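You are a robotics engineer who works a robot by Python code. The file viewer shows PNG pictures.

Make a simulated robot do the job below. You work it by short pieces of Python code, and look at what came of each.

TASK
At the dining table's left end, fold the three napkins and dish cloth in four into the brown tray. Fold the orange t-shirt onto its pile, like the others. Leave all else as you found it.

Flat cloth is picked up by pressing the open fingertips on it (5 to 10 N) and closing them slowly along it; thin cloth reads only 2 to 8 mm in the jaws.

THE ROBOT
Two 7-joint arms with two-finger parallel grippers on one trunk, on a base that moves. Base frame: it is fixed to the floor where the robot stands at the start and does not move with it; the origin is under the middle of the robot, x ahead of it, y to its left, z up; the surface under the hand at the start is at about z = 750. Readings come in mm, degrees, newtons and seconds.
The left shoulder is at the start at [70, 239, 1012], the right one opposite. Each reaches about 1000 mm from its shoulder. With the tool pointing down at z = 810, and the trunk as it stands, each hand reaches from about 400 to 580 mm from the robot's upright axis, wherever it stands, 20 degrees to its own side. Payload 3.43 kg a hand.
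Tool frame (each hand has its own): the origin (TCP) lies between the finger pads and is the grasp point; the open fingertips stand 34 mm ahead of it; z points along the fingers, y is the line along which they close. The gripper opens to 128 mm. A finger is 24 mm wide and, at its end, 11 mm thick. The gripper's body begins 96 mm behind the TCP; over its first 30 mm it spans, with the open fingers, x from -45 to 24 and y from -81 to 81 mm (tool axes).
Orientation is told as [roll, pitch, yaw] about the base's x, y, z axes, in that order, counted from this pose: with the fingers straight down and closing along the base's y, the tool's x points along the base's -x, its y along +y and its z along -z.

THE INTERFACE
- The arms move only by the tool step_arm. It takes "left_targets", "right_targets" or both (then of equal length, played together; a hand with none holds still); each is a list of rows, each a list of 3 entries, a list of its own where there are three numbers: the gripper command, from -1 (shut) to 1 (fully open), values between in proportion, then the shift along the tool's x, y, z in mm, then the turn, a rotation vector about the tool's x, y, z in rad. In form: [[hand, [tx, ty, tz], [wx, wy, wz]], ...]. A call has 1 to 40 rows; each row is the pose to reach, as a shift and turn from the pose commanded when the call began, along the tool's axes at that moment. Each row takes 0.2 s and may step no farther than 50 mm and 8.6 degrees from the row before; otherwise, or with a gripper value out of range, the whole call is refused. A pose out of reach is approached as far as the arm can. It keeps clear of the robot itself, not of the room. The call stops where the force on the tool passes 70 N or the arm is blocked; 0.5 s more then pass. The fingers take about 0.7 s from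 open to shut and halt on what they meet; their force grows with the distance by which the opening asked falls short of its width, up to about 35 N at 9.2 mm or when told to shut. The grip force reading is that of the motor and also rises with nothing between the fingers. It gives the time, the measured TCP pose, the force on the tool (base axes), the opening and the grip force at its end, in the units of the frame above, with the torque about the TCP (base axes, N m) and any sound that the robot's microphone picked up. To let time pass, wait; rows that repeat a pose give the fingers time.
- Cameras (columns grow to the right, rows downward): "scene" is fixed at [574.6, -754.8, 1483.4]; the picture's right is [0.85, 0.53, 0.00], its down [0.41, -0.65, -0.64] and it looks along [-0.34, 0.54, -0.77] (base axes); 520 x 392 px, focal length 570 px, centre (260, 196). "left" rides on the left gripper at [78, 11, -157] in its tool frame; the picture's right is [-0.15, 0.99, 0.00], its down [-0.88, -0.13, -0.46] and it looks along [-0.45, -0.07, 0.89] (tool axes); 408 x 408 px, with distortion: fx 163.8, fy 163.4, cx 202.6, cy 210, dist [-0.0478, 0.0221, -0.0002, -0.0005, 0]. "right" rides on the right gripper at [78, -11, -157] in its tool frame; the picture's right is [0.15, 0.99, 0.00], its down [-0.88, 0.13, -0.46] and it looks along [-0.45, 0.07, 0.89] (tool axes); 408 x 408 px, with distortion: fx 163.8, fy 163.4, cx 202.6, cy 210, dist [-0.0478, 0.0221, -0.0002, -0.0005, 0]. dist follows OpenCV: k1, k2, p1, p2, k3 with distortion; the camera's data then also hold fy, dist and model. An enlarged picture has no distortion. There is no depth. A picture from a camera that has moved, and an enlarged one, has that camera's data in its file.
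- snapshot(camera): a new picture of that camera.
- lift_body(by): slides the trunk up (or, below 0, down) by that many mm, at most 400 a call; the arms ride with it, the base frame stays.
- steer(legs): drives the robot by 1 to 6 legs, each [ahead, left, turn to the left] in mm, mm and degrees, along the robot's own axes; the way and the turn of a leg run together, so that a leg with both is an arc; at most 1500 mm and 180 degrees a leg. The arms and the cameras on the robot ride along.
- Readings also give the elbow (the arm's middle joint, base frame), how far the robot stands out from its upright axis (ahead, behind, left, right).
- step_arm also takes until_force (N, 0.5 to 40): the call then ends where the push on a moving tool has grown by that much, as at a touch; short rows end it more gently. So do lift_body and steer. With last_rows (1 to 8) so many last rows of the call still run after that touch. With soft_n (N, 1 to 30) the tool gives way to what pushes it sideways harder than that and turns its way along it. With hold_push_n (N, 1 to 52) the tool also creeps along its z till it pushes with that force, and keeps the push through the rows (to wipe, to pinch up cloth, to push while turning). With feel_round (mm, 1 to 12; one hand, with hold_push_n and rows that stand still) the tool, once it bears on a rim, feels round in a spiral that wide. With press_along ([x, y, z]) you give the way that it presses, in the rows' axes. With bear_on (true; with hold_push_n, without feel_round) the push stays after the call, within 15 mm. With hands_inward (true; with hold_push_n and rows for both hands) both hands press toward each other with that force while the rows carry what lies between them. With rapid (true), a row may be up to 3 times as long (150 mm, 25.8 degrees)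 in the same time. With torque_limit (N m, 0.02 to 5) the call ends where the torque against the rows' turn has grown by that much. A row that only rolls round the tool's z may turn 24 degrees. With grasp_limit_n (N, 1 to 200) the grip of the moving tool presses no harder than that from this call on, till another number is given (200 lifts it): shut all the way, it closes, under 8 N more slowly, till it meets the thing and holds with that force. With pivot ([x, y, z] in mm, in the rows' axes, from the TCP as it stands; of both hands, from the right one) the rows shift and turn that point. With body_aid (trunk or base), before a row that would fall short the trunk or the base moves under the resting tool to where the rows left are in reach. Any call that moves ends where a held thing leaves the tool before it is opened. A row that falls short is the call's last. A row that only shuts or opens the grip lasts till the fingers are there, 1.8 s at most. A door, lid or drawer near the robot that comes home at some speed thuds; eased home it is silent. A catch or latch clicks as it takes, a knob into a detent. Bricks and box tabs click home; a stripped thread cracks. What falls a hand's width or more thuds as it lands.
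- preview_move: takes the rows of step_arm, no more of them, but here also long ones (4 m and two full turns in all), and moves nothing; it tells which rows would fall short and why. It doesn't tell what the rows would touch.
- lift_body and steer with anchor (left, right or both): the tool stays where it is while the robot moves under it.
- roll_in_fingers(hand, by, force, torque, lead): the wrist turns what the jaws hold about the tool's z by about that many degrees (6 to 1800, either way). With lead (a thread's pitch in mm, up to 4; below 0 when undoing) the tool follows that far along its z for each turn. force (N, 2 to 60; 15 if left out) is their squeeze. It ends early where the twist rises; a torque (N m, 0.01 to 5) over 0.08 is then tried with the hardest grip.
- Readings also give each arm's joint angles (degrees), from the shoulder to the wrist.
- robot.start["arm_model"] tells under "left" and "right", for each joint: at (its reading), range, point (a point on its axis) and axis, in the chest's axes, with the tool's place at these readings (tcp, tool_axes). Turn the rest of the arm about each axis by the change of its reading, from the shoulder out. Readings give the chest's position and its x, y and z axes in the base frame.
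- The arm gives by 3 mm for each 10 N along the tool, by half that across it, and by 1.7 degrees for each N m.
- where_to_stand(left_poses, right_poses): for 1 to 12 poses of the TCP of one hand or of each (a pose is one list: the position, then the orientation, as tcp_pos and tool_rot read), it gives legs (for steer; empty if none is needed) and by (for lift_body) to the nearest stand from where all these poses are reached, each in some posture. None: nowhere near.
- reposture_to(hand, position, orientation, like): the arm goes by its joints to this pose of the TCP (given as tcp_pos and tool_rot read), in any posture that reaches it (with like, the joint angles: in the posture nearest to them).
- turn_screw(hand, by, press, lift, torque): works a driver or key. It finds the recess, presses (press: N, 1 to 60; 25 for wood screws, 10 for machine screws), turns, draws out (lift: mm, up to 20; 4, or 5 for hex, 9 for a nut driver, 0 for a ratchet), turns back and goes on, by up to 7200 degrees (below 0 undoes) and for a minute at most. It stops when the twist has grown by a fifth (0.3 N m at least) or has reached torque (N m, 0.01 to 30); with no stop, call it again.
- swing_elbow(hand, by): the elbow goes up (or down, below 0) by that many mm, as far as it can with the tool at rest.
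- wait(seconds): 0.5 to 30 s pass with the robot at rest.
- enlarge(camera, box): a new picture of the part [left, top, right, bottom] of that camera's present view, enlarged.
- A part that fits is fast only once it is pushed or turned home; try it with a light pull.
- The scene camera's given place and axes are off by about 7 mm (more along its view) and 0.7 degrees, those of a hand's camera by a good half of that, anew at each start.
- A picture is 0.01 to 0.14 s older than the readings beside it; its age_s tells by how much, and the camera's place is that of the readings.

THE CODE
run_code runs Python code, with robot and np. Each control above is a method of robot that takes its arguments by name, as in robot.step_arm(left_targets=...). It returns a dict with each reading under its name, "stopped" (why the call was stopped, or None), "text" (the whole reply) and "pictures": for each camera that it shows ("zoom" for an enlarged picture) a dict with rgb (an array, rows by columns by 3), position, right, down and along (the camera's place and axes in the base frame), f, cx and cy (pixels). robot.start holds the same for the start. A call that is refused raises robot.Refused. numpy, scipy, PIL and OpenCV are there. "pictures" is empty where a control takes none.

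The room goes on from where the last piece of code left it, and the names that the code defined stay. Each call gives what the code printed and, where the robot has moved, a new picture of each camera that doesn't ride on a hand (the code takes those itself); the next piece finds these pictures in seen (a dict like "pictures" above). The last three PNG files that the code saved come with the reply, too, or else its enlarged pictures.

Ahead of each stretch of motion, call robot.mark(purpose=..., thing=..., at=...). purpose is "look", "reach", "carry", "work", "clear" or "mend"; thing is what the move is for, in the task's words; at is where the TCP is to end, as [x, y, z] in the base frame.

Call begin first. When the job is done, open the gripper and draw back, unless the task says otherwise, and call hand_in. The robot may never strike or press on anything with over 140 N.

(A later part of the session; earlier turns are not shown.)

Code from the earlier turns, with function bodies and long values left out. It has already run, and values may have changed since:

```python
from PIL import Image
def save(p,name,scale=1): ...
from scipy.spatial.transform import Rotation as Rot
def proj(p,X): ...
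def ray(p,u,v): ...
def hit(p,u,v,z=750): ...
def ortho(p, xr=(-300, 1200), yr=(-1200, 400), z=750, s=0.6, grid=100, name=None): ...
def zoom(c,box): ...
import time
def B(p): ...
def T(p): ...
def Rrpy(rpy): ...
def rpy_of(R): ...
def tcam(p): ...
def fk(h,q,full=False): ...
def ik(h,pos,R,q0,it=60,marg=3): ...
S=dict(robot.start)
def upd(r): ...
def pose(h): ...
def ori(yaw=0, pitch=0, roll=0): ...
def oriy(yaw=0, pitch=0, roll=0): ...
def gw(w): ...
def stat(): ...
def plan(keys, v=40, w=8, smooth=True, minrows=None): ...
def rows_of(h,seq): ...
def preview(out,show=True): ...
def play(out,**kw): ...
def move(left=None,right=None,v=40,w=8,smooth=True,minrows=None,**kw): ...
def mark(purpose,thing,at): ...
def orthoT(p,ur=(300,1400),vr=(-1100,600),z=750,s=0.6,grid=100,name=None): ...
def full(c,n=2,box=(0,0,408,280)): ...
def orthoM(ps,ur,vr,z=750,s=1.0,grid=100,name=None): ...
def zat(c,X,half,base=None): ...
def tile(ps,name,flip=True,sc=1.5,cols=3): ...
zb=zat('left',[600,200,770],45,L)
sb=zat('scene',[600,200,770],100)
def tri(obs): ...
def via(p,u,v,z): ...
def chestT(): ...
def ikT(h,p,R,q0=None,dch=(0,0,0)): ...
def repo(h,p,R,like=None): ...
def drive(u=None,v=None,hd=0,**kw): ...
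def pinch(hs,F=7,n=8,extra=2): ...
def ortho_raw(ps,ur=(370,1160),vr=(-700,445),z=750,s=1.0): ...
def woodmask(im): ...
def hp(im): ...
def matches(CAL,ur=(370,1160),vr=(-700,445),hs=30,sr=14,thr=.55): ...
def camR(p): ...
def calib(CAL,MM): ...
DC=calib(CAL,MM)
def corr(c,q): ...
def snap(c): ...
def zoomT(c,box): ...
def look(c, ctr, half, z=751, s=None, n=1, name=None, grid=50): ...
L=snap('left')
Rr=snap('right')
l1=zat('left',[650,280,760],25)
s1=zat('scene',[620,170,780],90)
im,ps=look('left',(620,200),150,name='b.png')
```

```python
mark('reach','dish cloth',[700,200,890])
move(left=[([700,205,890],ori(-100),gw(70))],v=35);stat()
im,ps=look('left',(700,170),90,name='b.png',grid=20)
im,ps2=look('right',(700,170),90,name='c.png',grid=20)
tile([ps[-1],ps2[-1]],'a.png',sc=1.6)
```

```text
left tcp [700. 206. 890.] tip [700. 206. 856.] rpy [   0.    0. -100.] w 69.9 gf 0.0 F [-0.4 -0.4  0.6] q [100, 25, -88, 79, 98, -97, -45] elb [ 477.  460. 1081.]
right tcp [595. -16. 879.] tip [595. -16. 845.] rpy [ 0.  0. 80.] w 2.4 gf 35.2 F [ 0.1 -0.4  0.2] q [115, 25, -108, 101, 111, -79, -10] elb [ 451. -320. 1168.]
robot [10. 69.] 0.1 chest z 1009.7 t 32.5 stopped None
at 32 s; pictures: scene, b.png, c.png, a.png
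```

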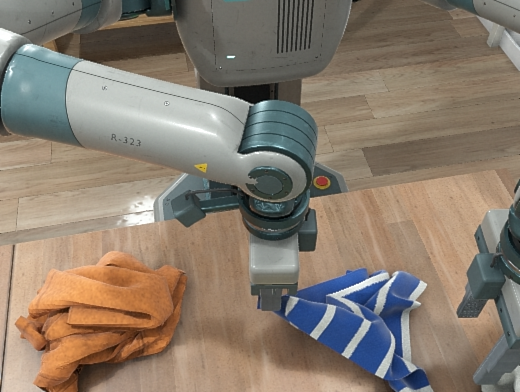

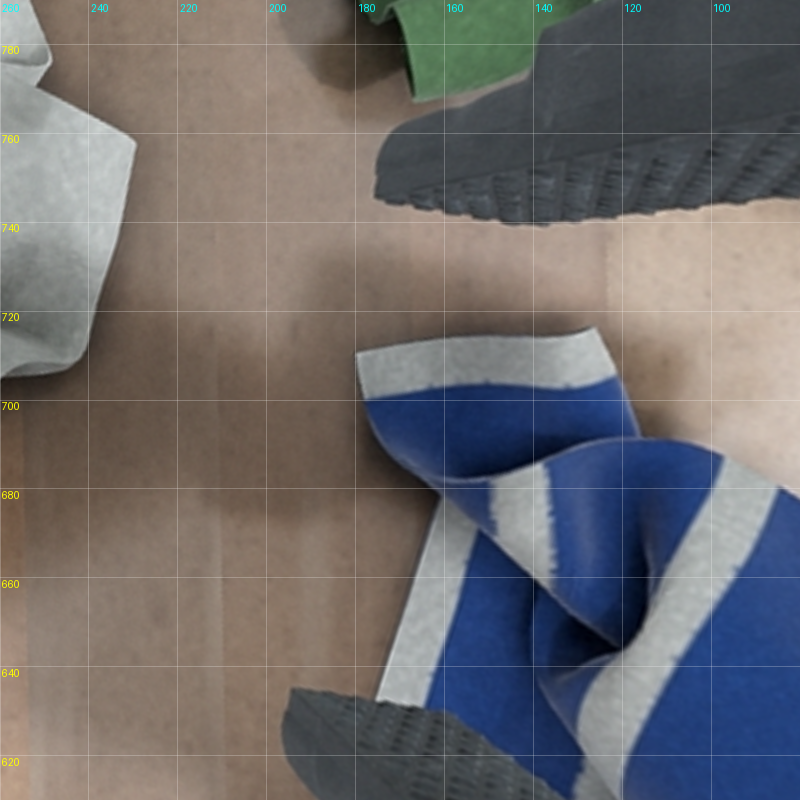

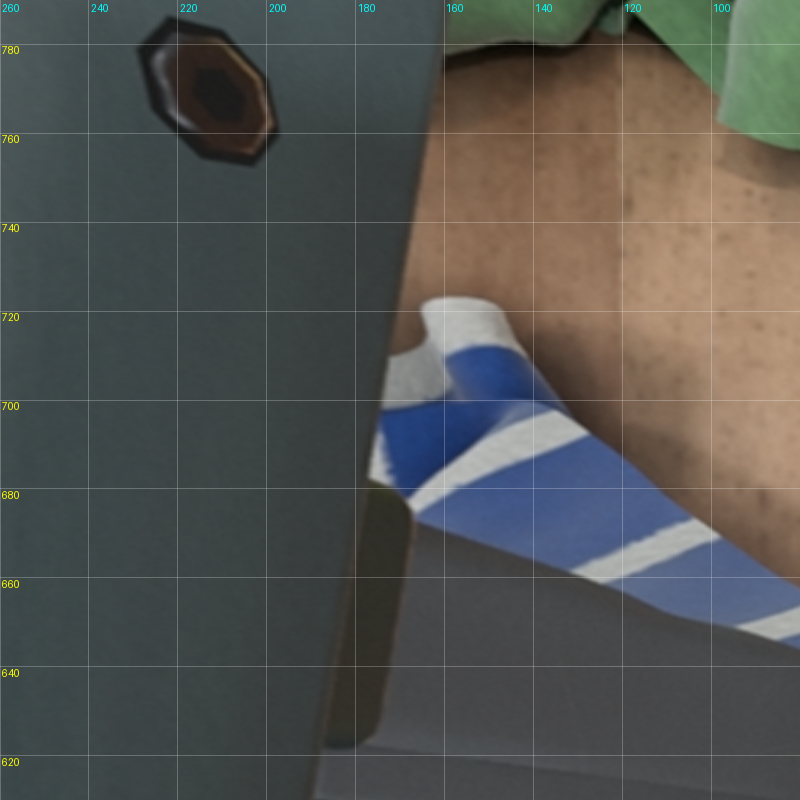

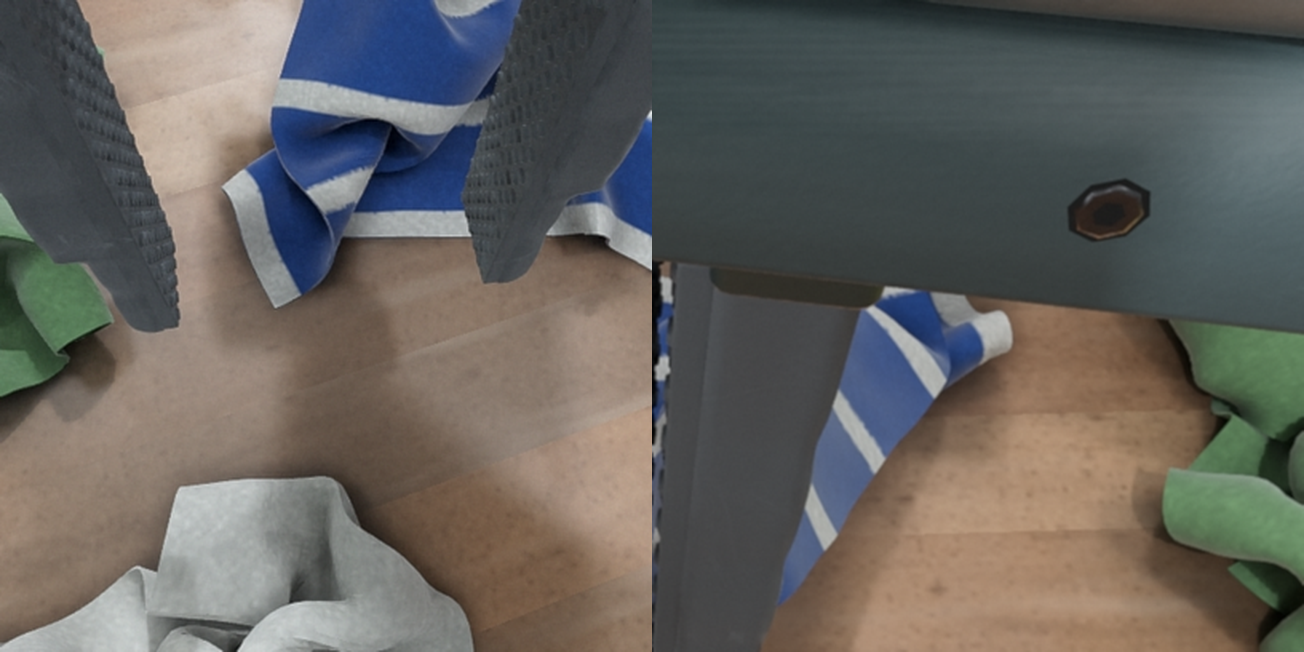

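```python
mark('reach','dish cloth',[704,162,785])
move(left=[([704,163,830],ori(-174),gw(30)),([704,162,789],None)],v=[30,20],w=8.4);stat()
im,ps=look('left',(700,160),60,name='b.png',grid=20)
```

```text
left tcp [704. 162. 789.] tip [704. 162. 755.] rpy [  -0.   -0. -174.] w 30.0 gf 0.0 F [-0.1 -0.5  0.3] q [91, 20, -89, 78, 90, -92, -116] elb [ 494.  429. 1020.]
right tcp [595. -16. 879.] tip [595. -16. 845.] rpy [ 0.  0. 80.] w 2.4 gf 35.1 F [-0.5 -0.9  0.4] q [114, 25, -108, 101, 111, -79, -9] elb [ 453. -320. 1171.]
robot [10. 69.] 0.1 chest z 1014.2 t 35.3 stopped None
at 35 s; pictures: scene, b.png
```

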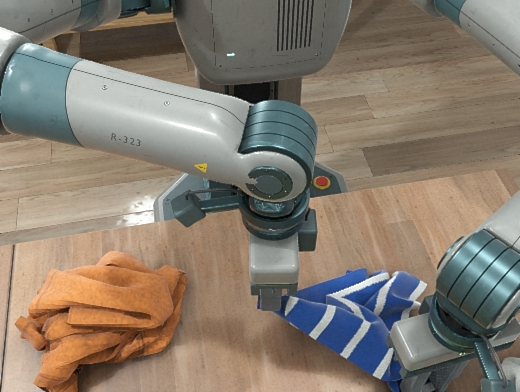

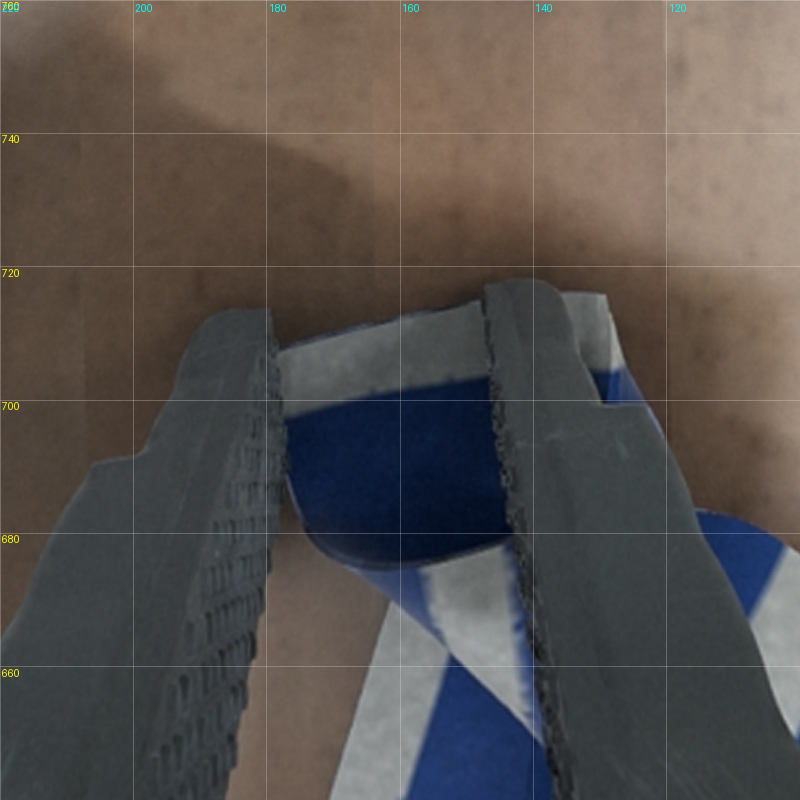

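```python
r=pinch(['left'],n=5,extra=1);stat()
l1=zat('left',[704,162,755],40);tile([l1],'a.png',sc=1.6)
```

```text
left tcp [704. 161. 785.] tip [704. 160. 751.] rpy [   0.    0. -174.] w 0.0 gf 17.2 F [-0.2 -0.8  6.9] q [90, 21, -88, 79, 89, -91, -116] elb [ 493.  431. 1015.]
right tcp [595. -16. 879.] tip [594. -16. 845.] rpy [ 0.  0. 80.] w 2.4 gf 35.3 F [-0.2 -0.5  0.2] q [114, 25, -108, 101, 111, -79, -10] elb [ 453. -320. 1171.]
robot [10. 69.] 0.1 chest z 1014.3 t 47.1 stopped None
at 47 s; pictures: scene, a.png
```

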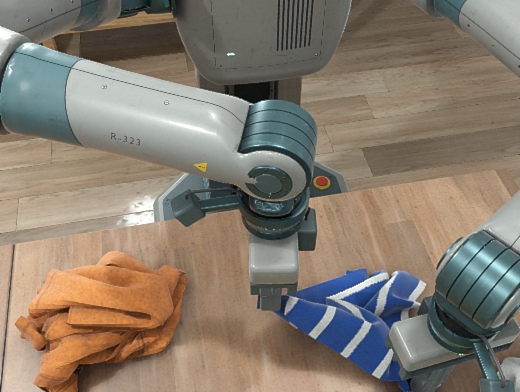

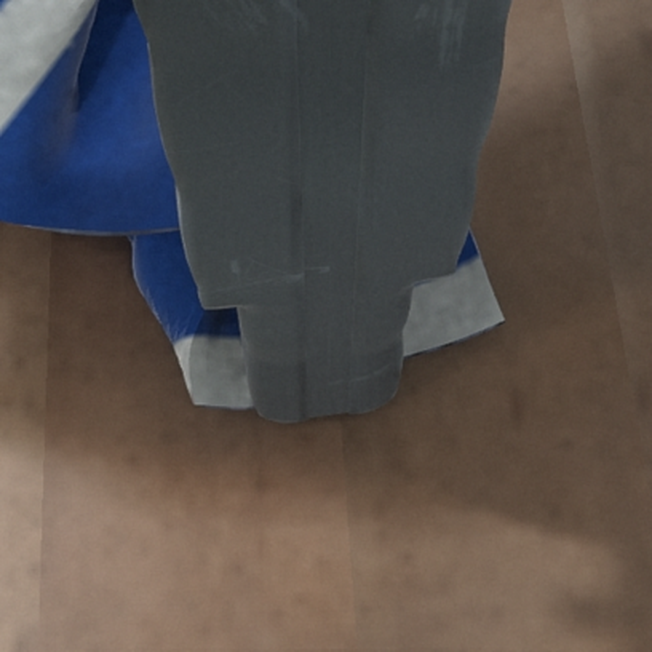

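```python
print(T(S['left_torque']))
mark('mend','dish cloth',[704,165,805])
move(left=[([704,161,797],None,-1),([704,165,808],None,gw(50))],v=15,minrows=[1,2]);stat()
im,ps=look('left',(690,165),60,name='b.png',grid=20)
s1=zat('scene',[680,160,760],45);r1=zat('right',[700,160,760],25)
tile([ps[-1],s1,r1],'a.png',sc=1.2)
```

```text
[-0.10578246 -0.01049151  0.01      ]
left tcp [704. 166. 805.] tip [704. 166. 771.] rpy [   0.    0. -174.] w 50.1 gf 0.0 F [-0.1 -0.4 -0.3] q [91, 21, -87, 79, 90, -93, -116] elb [ 493.  433. 1025.]
right tcp [595. -16. 879.] tip [595. -16. 845.] rpy [ 0.  0. 80.] w 2.4 gf 35.0 F [-0.1 -0.   0. ] q [114, 25, -108, 101, 111, -79, -10] elb [ 452. -319. 1171.]
robot [10. 69.] 0.1 chest z 1014.2 t 48.2 stopped None
at 48 s; pictures: scene, b.png, a.png
```

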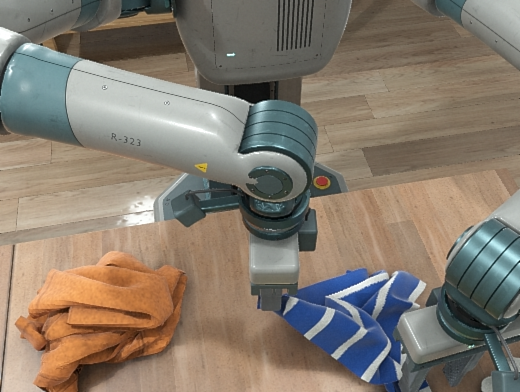

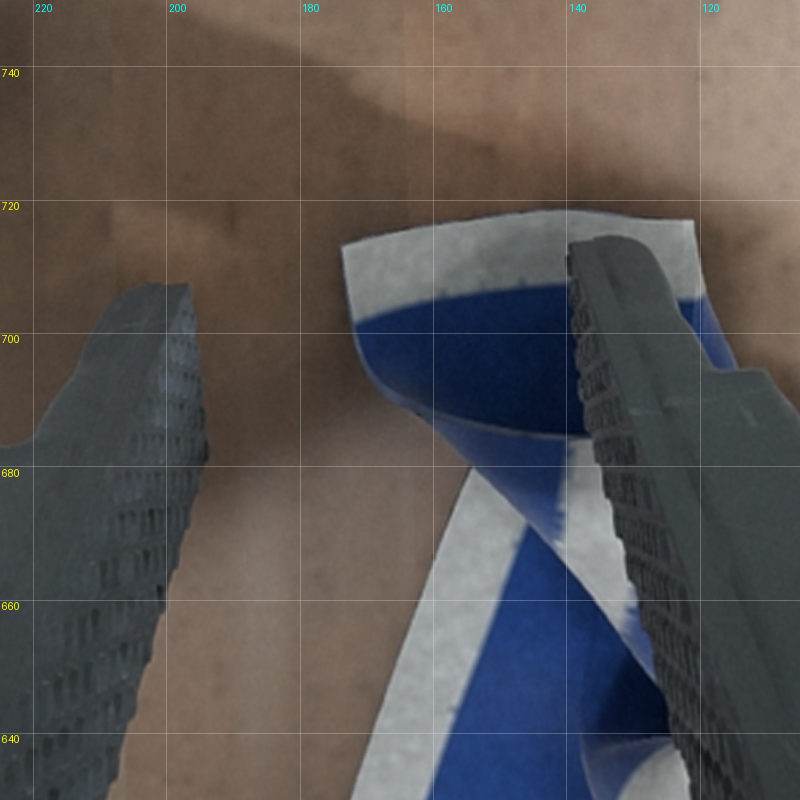

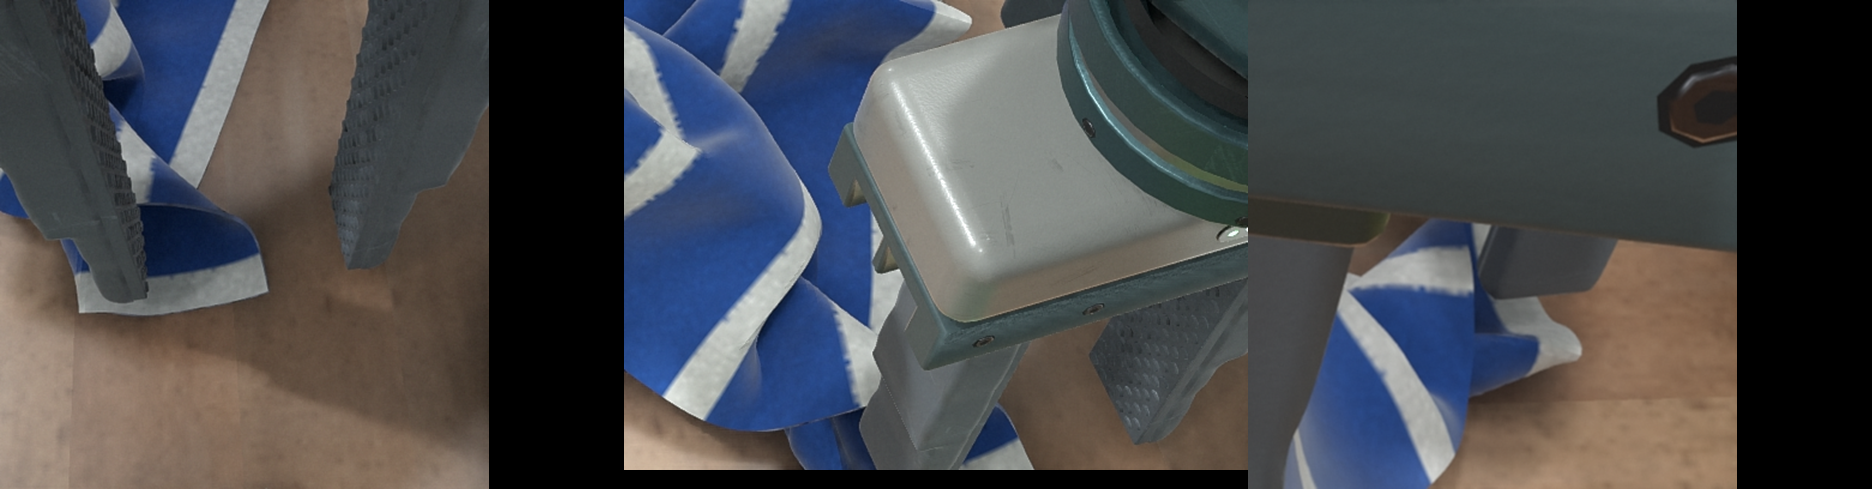

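```python
mark('work','dish cloth',[590,60,1110])
move(left=[([700,200,850],ori(-160)),([620,370,880],ori(-95,0),gw(80))],right=[([595,0,900],None),([590,70,975],ori(88))],v=35)
r=upd(robot.lift_body(by=135));stat()
L=snap('left');l1=zat('left',[590,90,900],70);s1=zat('scene',[590,90,900],130)
tile([L,l1,s1],'a.png',sc=1.3)
```

```text
left tcp [ 619.  370. 1015.] tip [619. 370. 981.] rpy [  0.   0. -95.] w 80.1 gf 0.0 F [-0.1 -0.4 -0.2] q [99, 49, -86, 100, 97, -99, -43] elb [ 384.  610. 1195.]
right tcp [ 590.   71. 1109.] tip [ 590.   71. 1075.] rpy [-0. -0. 88.] w 2.4 gf 34.5 F [-0.4 -0.3 -0.9] q [120, 14, -101, 90, 118, -87, -16] elb [ 452. -243. 1349.]
robot [10. 69.] 0.1 chest z 1144.9 t 53.4 stopped None
at 56 s; pictures: scene
```

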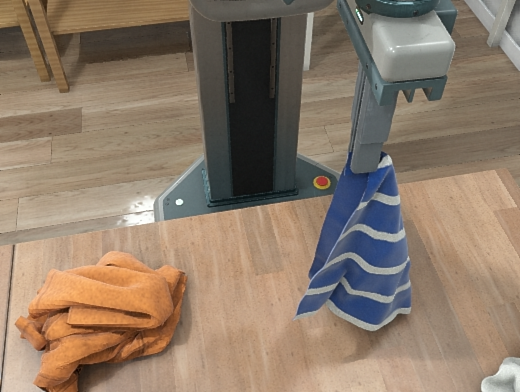

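```python
import os;print(os.listdir('.'),os.getcwd())
L=snap('left');l1=zat('left',[590,90,870],70);s1=zat('scene',[590,90,900],130)
tile([L,l1,s1],'a.png',sc=1.3)
```

```text
['now.json', '.link', 'o_scene.png', '.new', 'a.png', '.mark', 'o_left.png', 'c.png', 'scene.png', '.shown', 'printed.txt', 'left.png', 'pics', 'o_right.png', 'b.png', 'right.png'] /workdir/runs/start0
at 56 s; pictures: none, as the robot has not moved
```

View /workdir/runs/start0/a.png

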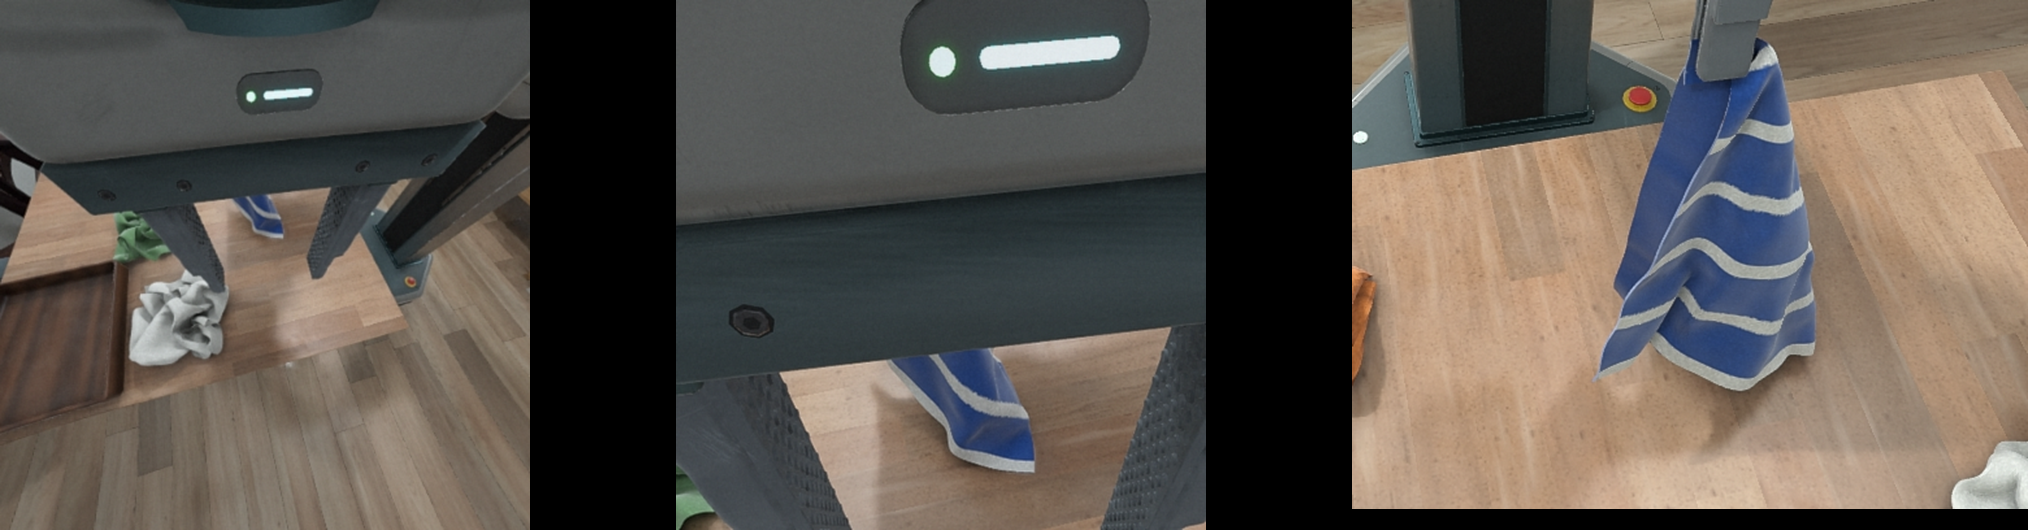

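```python
def tile(ps,name,flip=False,sc=1.5,cols=3,grid=50):
    ims=[]
    for p in ps:
        a=p['rgb'] if isinstance(p,dict) else np.array(p)
        im=Image.fromarray(np.ascontiguousarray(a)).resize((int(a.shape[1]*sc),int(a.shape[0]*sc)),Image.LANCZOS)
        ims.append(im)
    o=Image.new('RGB',(sum(i.width for i in ims),max(i.height for i in ims)));x=0;global TL;TL=[]
    for p,i in zip(ps,ims): o.paste(i,(x,0));TL.append((p,x,sc));x+=i.width
    assert o.width<1900
    o.save(name)
def px(x,y):
    p,x0,sc=[t for t in TL if t[1]<=x][-1]
    return p,((x-x0+.5)/sc-.5,(y+.5)/sc-.5)
def t2(*pts): return tri([px(*q) for q in pts])
def h2(x,y,z=751): 
    p,uv=px(x,y);return hit(p,*uv,z).round(1)
r1=zat('right',[600,80,880],55);s1=zat('scene',[600,80,880],100)
tile([r1,s1],'a.png',sc=1.7)
```

```text
at 56 s; pictures: a.png
```

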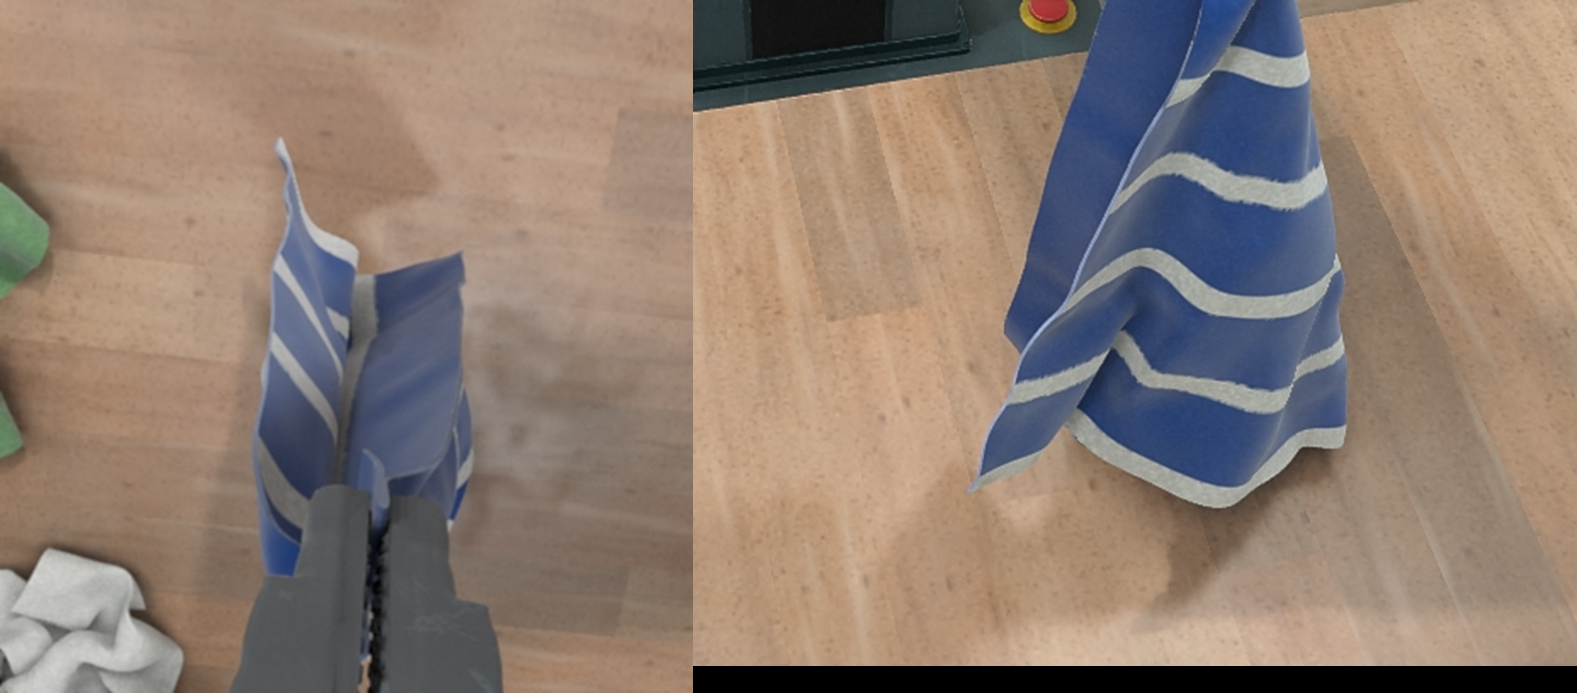

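```python
print('B',t2((280,138),(969,491)))
print('D',t2((462,253),(1005,330)))
print('s5 edge',t2((276,262),(1010,402)),'s4',t2((272,340),(1066,305)))
print('C',h2(1345,445),h2(1225,505))
```

```text
B (array([633.8,  11.9, 848.4]), [0.2, 0.2])
D (array([559.5,  44.7, 829.6]), [0.4, 0.4])
s5 edge (array([626.6,  36.8, 895.9]), [11.0, 11.0]) s4 (array([621.7,  52.4, 946.9]), [10.3, 10.3])
C [593.8 189.  751. ] [611.4 130.7 751. ]
at 56 s; pictures: none, as the robot has not moved
```

```python
mark('reach','dish cloth',[625,220,995])
o=plan({'right':[([580,75,1160],ori(100)),([530,90,1165],ori(195))],'left':[([630,340,1020],oriy(-105,12)),([628,225,1000],oriy(-126,40),gw(60))]},v=25,w=7)
preview(o);play(o);stat()
```

```text
preview: every row is in reach
left tcp [ 628.  225. 1001.] tip [615. 207. 975.] rpy [   0.  -40. -126.] w 61.2 gf 0.1 F [-0.   1.3  0.9] q [85, 37, -74, 80, 123, -95, -78] elb [ 442.  541. 1122.]
right tcp [ 529.   90. 1166.] tip [ 529.   90. 1132.] rpy [   0.    0. -165.] w 2.4 gf 35.2 F [ 0.2 -0.4 -0.1] q [114, 13, -82, 94, 115, -101, -110] elb [ 467. -235. 1325.]
robot [10. 69.] 0.1 chest z 1146.1 t 60.3 stopped None
at 61 s; pictures: scene
```

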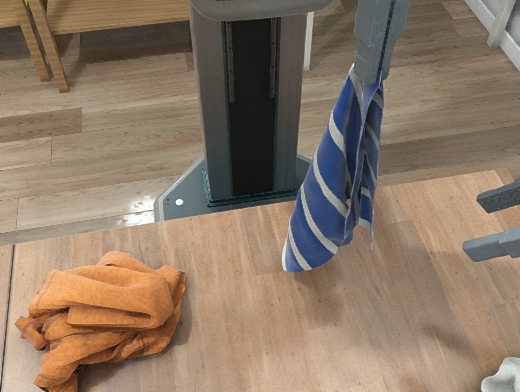

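```python
l1=zat('left',[570,145,900],55);s1=zat('scene',[560,130,930],90);r1=zat('right',[560,130,900],50)
tile([l1,s1,r1],'a.png',sc=1.4)
```

```text
at 62 s; pictures: a.png
```

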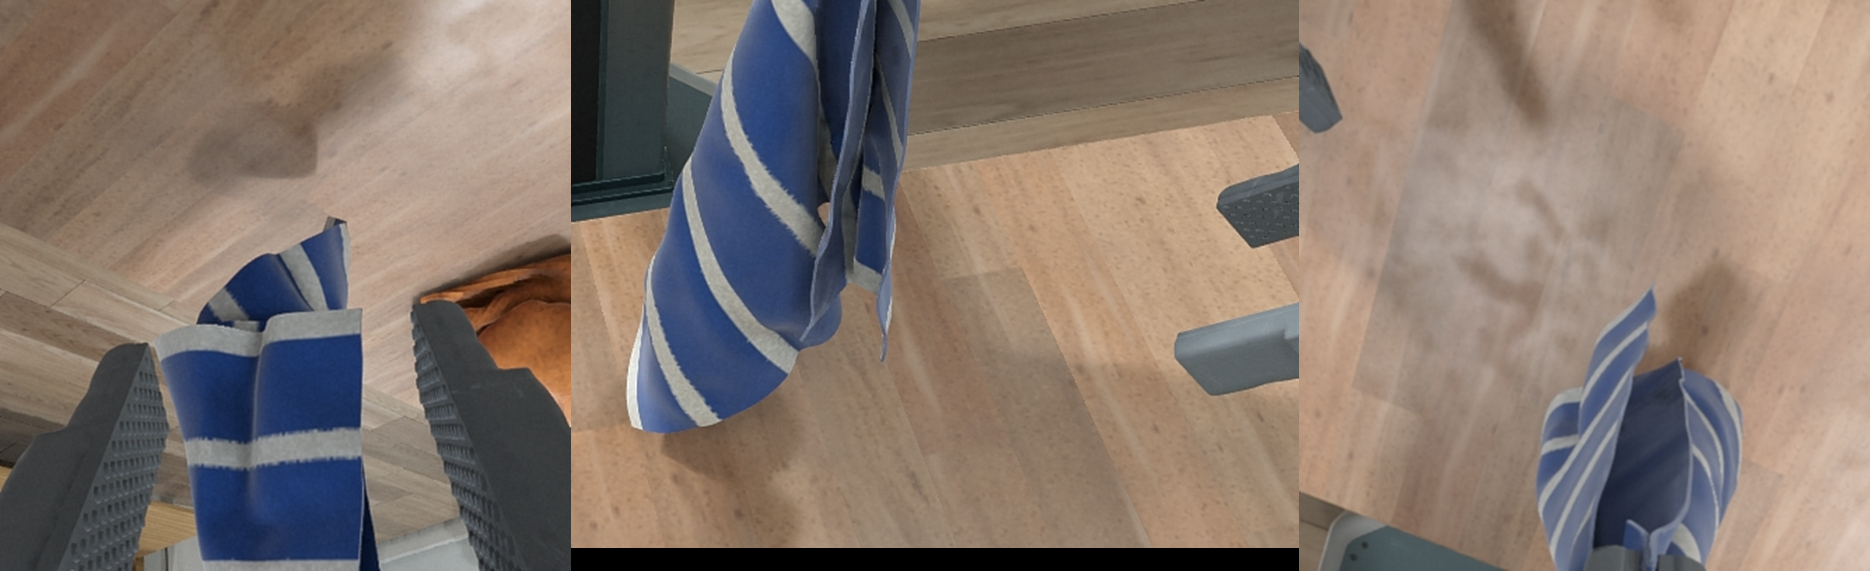

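```python
Bp=t2((360,309),(883,361),(1652,288));print('B',Bp)
print('hem pts',t2((262,316),(877,297)),t2((160,335),(845,277)))
print('edge s5',t2((362,440),(1648,328)),t2((362,440),(889,262)))
print('D',t2((802,340),(1680,358)))
l2=zat('left',Bp[0],35);s2=zat('scene',Bp[0]+[0,0,20],45);r2=zat('right',Bp[0],22)
tile([l2,s2,r2],'a.png',sc=1.4)
```

```text
B (array([572.9, 107.4, 895.7]), [1.5, 2.0, 2.1])
hem pts (array([534.3, 120.2, 884.6]), [0.3, 0.3]) (array([489.9, 124.1, 862.9]), [13.7, 13.7])
edge s5 (array([562.3, 102.3, 946. ]), [0.8, 0.8]) (array([564.7, 106.3, 948.9]), [1.5, 1.5])
D (array([549.4,  82.7, 885.1]), [0.8, 0.8])
at 62 s; pictures: a.png
```

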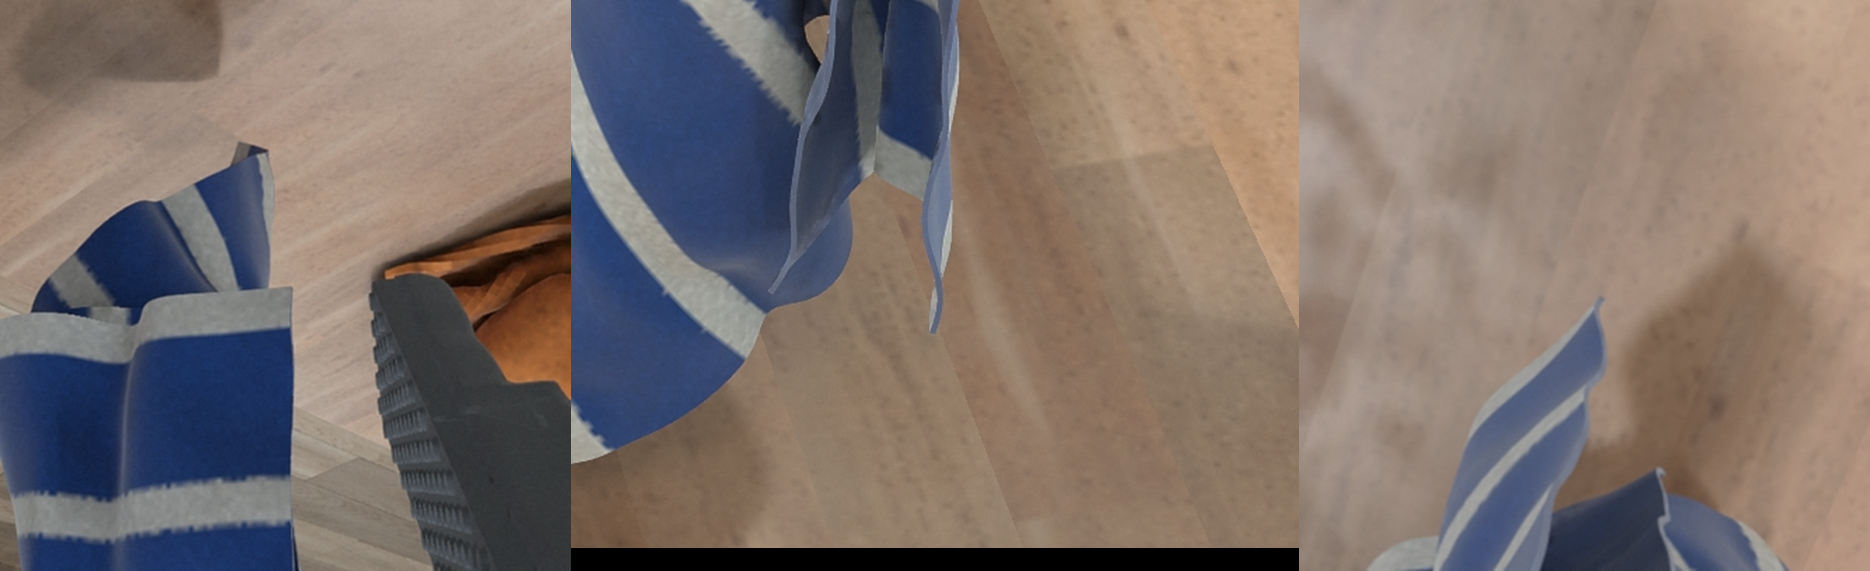

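```python
Rl=oriy(-145,68);Bq=np.array([551,132,897.])
tgt=Bq-Rl[:,2]*85+[0,0,12]
mark('reach','dish cloth',tgt)
o=plan({'right':[([530,90,1165],ori(236))],'left':[(tgt,Rl,gw(40))]},v=20,w=5)
preview(o);print(ikT('left',Bq,Rl))
```

```text
preview: every row is in reach
(array([  68.38379984,   24.39367566,  -74.41532457,   69.0374587 ,
        136.57478896, -101.36658528,  -96.08827104]), True)
at 62 s; pictures: scene
```

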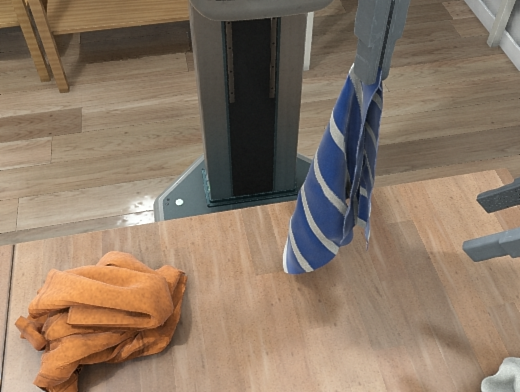

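```python
play(o);stat();time.sleep(2)
l2=zat('left',Bq,45);s2=zat('scene',Bq+[0,0,20],70);r2=zat('right',Bq,30)
tile([l2,s2,r2],'a.png',sc=1.4)
```

```text
left tcp [616. 177. 941.] tip [590. 159. 928.] rpy [   0.  -68. -145.] w 40.2 gf 0.0 F [-1.   1.4  0.5] q [75, 21, -73, 52, 137, -114, -101] elb [ 479.  436. 1046.]
right tcp [ 530.   90. 1165.] tip [ 530.   90. 1131.] rpy [   0.   -0. -124.] w 2.4 gf 35.1 F [-0.1 -0.3 -0.2] q [112, 13, -79, 94, 113, -103, -150] elb [ 472. -232. 1314.]
robot [10. 69.] 0.1 chest z 1145.5 t 64.9 stopped None
at 66 s; pictures: scene, a.png
```

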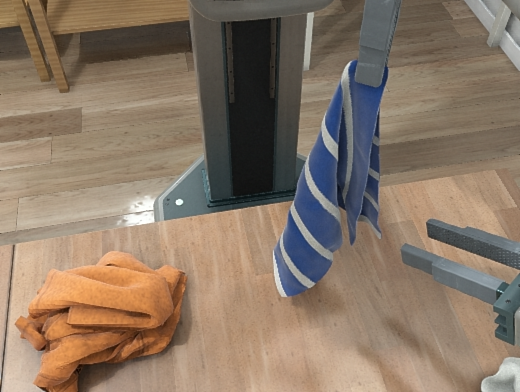

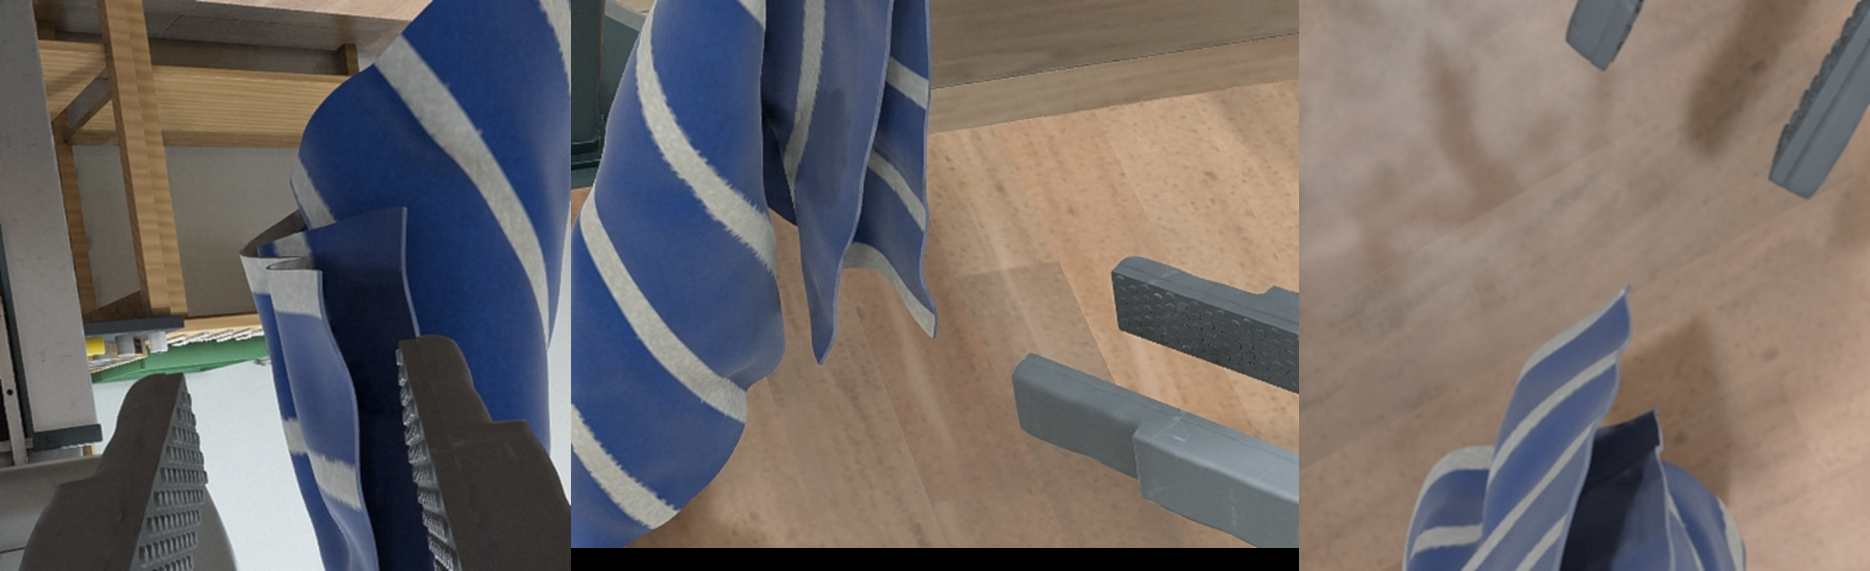

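```python
Bp=t2((322,270),(934,336),(1628,286));print('B',Bp)
print('hem',t2((270,266),(860,268)),'s5',t2((360,500),(926,228)),'D',t2((406,207),(820,362),(1656,411)))
print(pose('left')[1].round(2))
l2=zat('left',Bq,45);s2=zat('scene',Bq+[0,0,20],70);r2=zat('right',Bq,30)
tile([l2,s2,r2],'a.png',sc=1.4)
```

```text
B (array([560.8, 129.6, 895.7]), [1.5, 2.3, 1.2])
hem (array([522.4, 119.3, 886.7]), [0.2, 0.2]) s5 (array([555.2, 121.6, 949.5]), [0.7, 0.7]) D (array([554. ,  96.5, 879.9]), [1.5, 2.2, 1.3])
[[ 0.31  0.58 -0.76]
 [ 0.21 -0.82 -0.53]
 [-0.93  0.   -0.37]]
at 66 s; pictures: a.png
```

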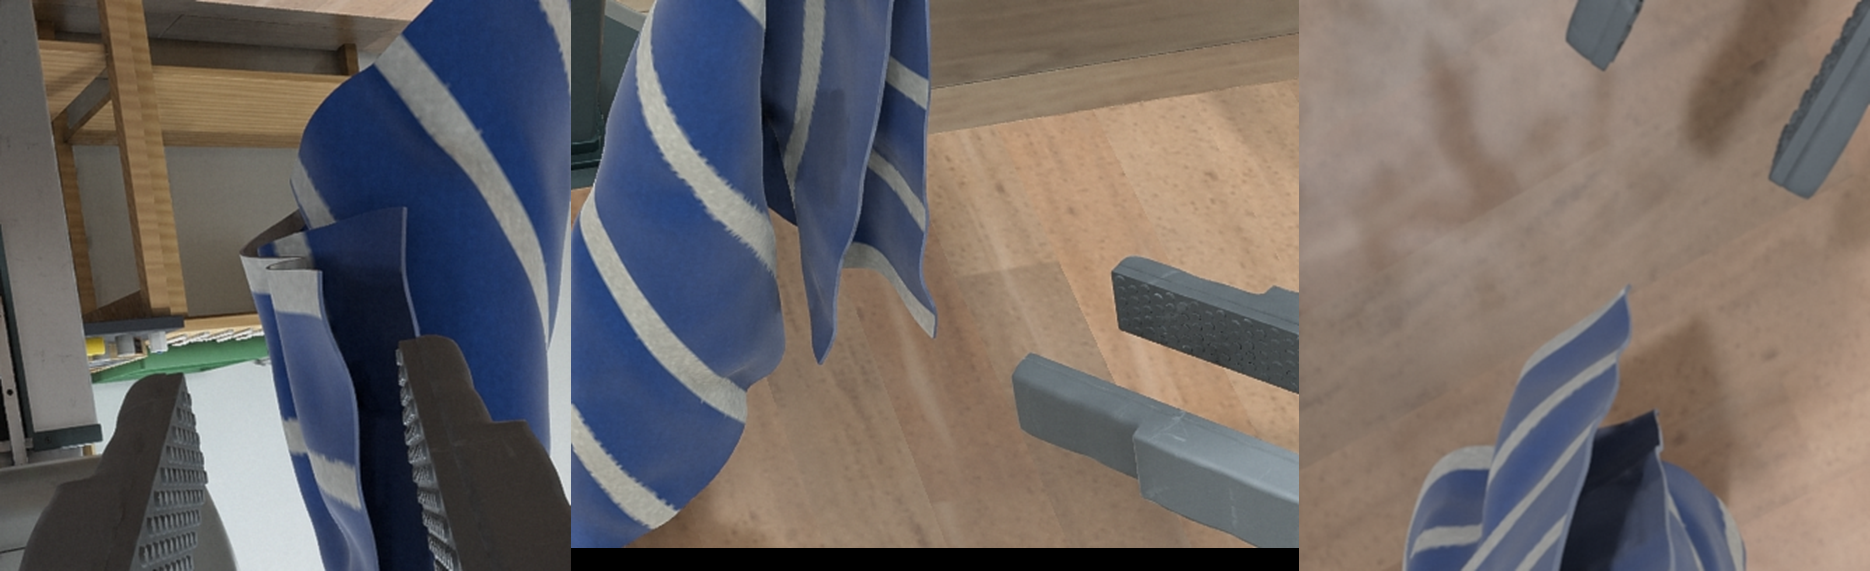

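```python
mark('reach','dish cloth',[555,138,916])
move(left=[([585,158,928],None,gw(34)),([555,138,916],None,gw(32)),(None,None,-1),(None,None,-1)],v=20,minrows=[1,2,3,1]);stat()
l2=zat('left',Bq,45);s2=zat('scene',Bq+[0,0,20],70)
tile([l2,s2],'a.png',sc=1.2)
```

```text
left tcp [555. 138. 916.] tip [529. 120. 903.] rpy [  -0.  -68. -145.] w 1.8 gf 35.3 F [-0.3  2.   0.4] q [70, 26, -73, 70, 138, -102, -94] elb [ 460.  466. 1015.]
right tcp [ 530.   90. 1165.] tip [ 530.   90. 1131.] rpy [   0.   -0. -124.] w 2.4 gf 34.6 F [ 0.2 -0.8 -0.1] q [112, 13, -79, 94, 113, -103, -150] elb [ 472. -232. 1314.]
robot [10. 69.] 0.1 chest z 1145.4 t 68.2 stopped None
at 68 s; pictures: scene, a.png
```

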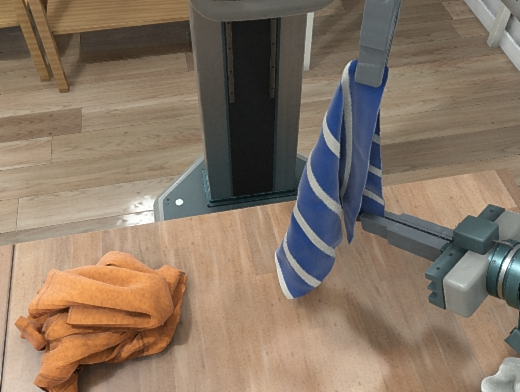

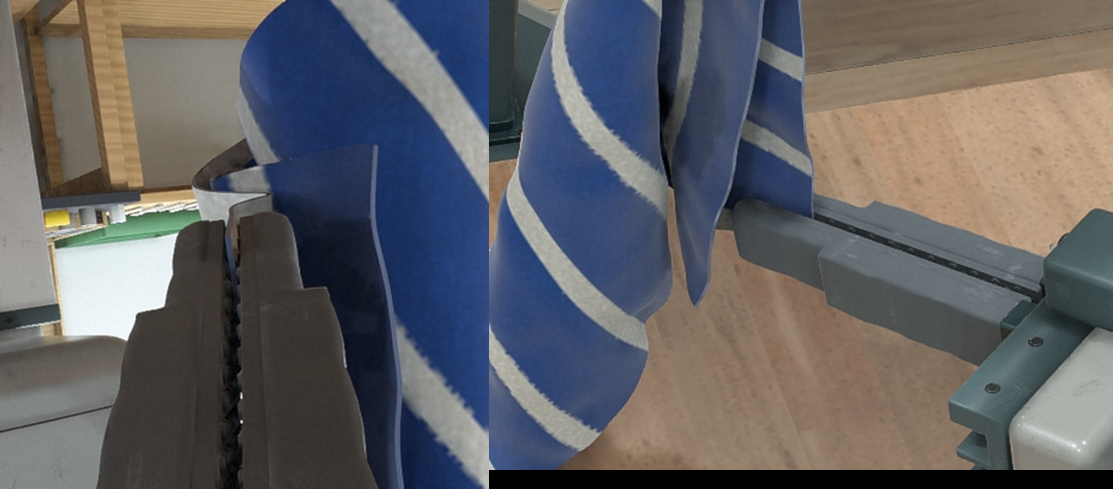

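```python
def K(tip,R,g=None): return (np.array(tip,float)-34*R[:,2],R,g)
def tip(h): p,R=pose(h);return p+34*R[:,2]
mark('work','dish cloth',[640,190,1092])
o=plan({'right':[K([550,45,1122],ori(180)),K([595,-25,1085],ori(125)),K([640,-62,1040],ori(90))],
        'left':[K([560,185,950],oriy(-122,46)),K([597,200,1020],oriy(-100,18)),K([640,190,1058],ori(-90))]},v=30,w=7)
print([round(np.linalg.norm((a[0]+34*a[1][:,2])-(b[0]+34*b[1][:,2]))) for a,b in zip(o['left'],o['right'])])
r=preview(o)
if 'every row' in r['text']: play(o)
stat();time.sleep(1)
l2=zat('left',[640,100,900],70);s2=zat('scene',[640,65,920],190);r2=zat('right',[640,30,900],70)
tile([l2,s2,r2],'a.png',sc=1.4)
```

```text
[228, 226, 225, 224, 224, 224, 223, 222, 221, 220, 219, 220, 222, 225, 229, 234, 239, 243, 246, 249, 253]
preview: every row is in reach
left tcp [ 639.  189. 1092.] tip [ 640.  189. 1058.] rpy [  0.   0. -90.] w 1.8 gf 34.9 F [-0.3  0.1 -0.1] q [107, 26, -88, 89, 105, -100, -26] elb [ 460.  472. 1265.]
right tcp [ 640.  -62. 1074.] tip [ 640.  -62. 1040.] rpy [-0.  0. 90.] w 2.4 gf 34.8 F [-0.5 -0.7 -0.3] q [117, 27, -106, 91, 113, -87, -30] elb [ 438. -338. 1316.]
robot [10. 69.] 0.1 chest z 1145.9 t 73.8 stopped None
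at 76 s; pictures: scene, a.png
```

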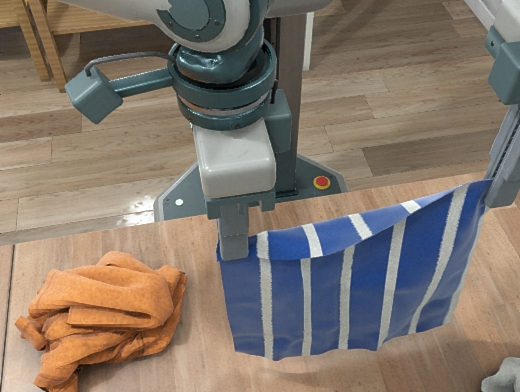

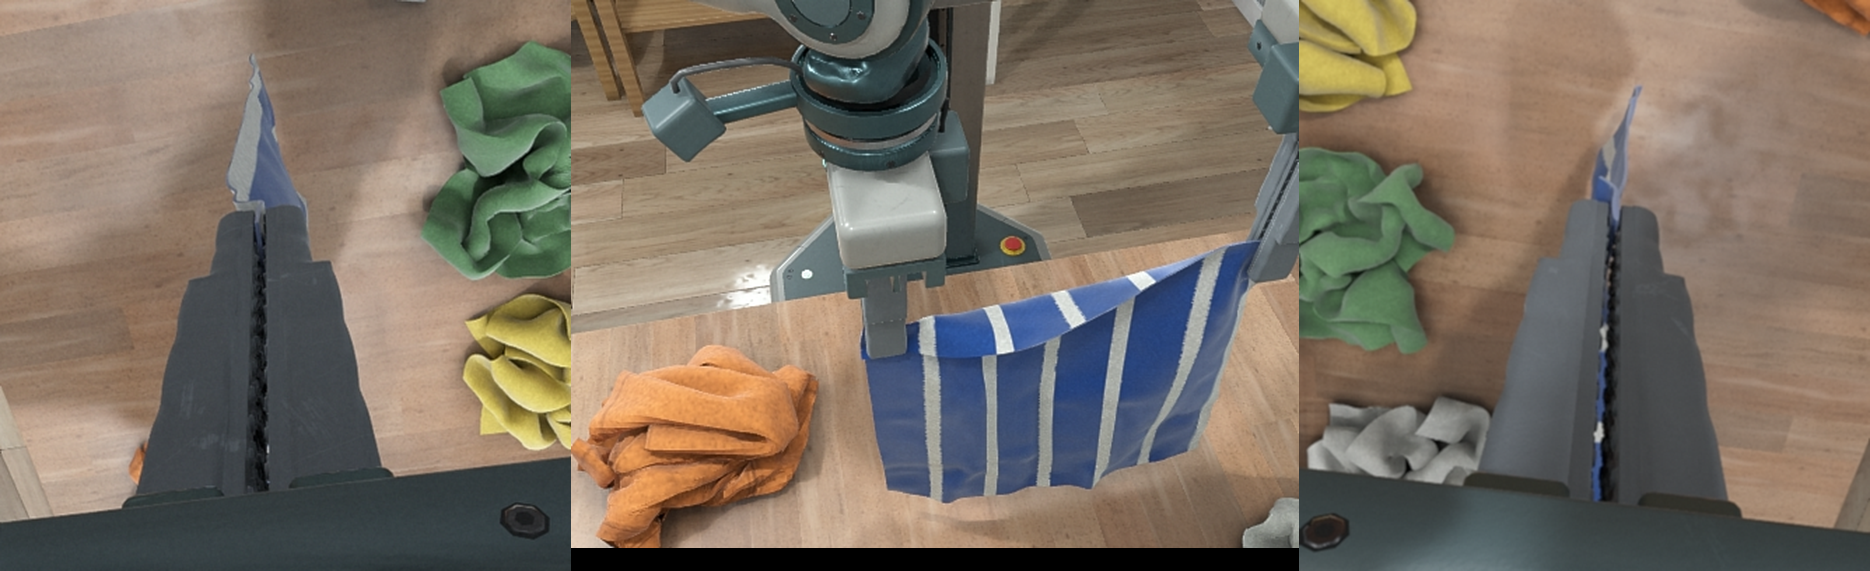

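```python
print('D',t2((888,490),(1637,87)),'C',t2((1190,452),(252,55)))
```

```text
D (array([626.6, -64.6, 793.6]), [0.3, 0.3]) C (array([635. , 215.4, 781.9]), [1.3, 1.3])
at 76 s; pictures: none, as the robot has not moved
```

```python
mark('work','dish cloth',[425,198,806])
pr=[(722,1025),(712,992),(655,940),(570,860),(500,797),(455,772)]
off=[(0,30),(0,30),(-5,29),(-12,25),(-24,12),(-29,0)]
o=plan({'right':[K([u,-62,z],ori(90)) for u,z in pr],'left':[K([u+a,198,z+b],ori(-90)) for (u,z),(a,b) in zip(pr,off)]},v=[25,17,25,28,28,20])
r=preview(o)
if 'every row' in r['text']: play(o)
stat()
im,ps=look('scene',(560,65),200,name='a.png',n=2)
im1,_=look('left',(560,65),200,n=2);im2,_=look('right',(560,65),200,n=2);tile([im1,im2],'b.png',sc=1)
```

```text
preview: every row is in reach
left tcp [425. 198. 806.] tip [425. 198. 772.] rpy [ -0.  -0. -90.] w 1.8 gf 34.5 F [ 0.1 -0.1  0. ] q [84, 35, -102, 133, 75, -82, 9] elb [ 446.  532. 1099.]
right tcp [455. -60. 806.] tip [455. -60. 772.] rpy [ 0.  0. 90.] w 2.4 gf 35.0 F [ 0.3 -0.4 -0.4] q [99, 31, -119, 128, 80, -66, 8] elb [ 461. -366. 1186.]
robot [10. 69.] 0.1 chest z 1145.1 t 81.2 stopped None
at 81 s; pictures: scene, a.png, b.png
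```

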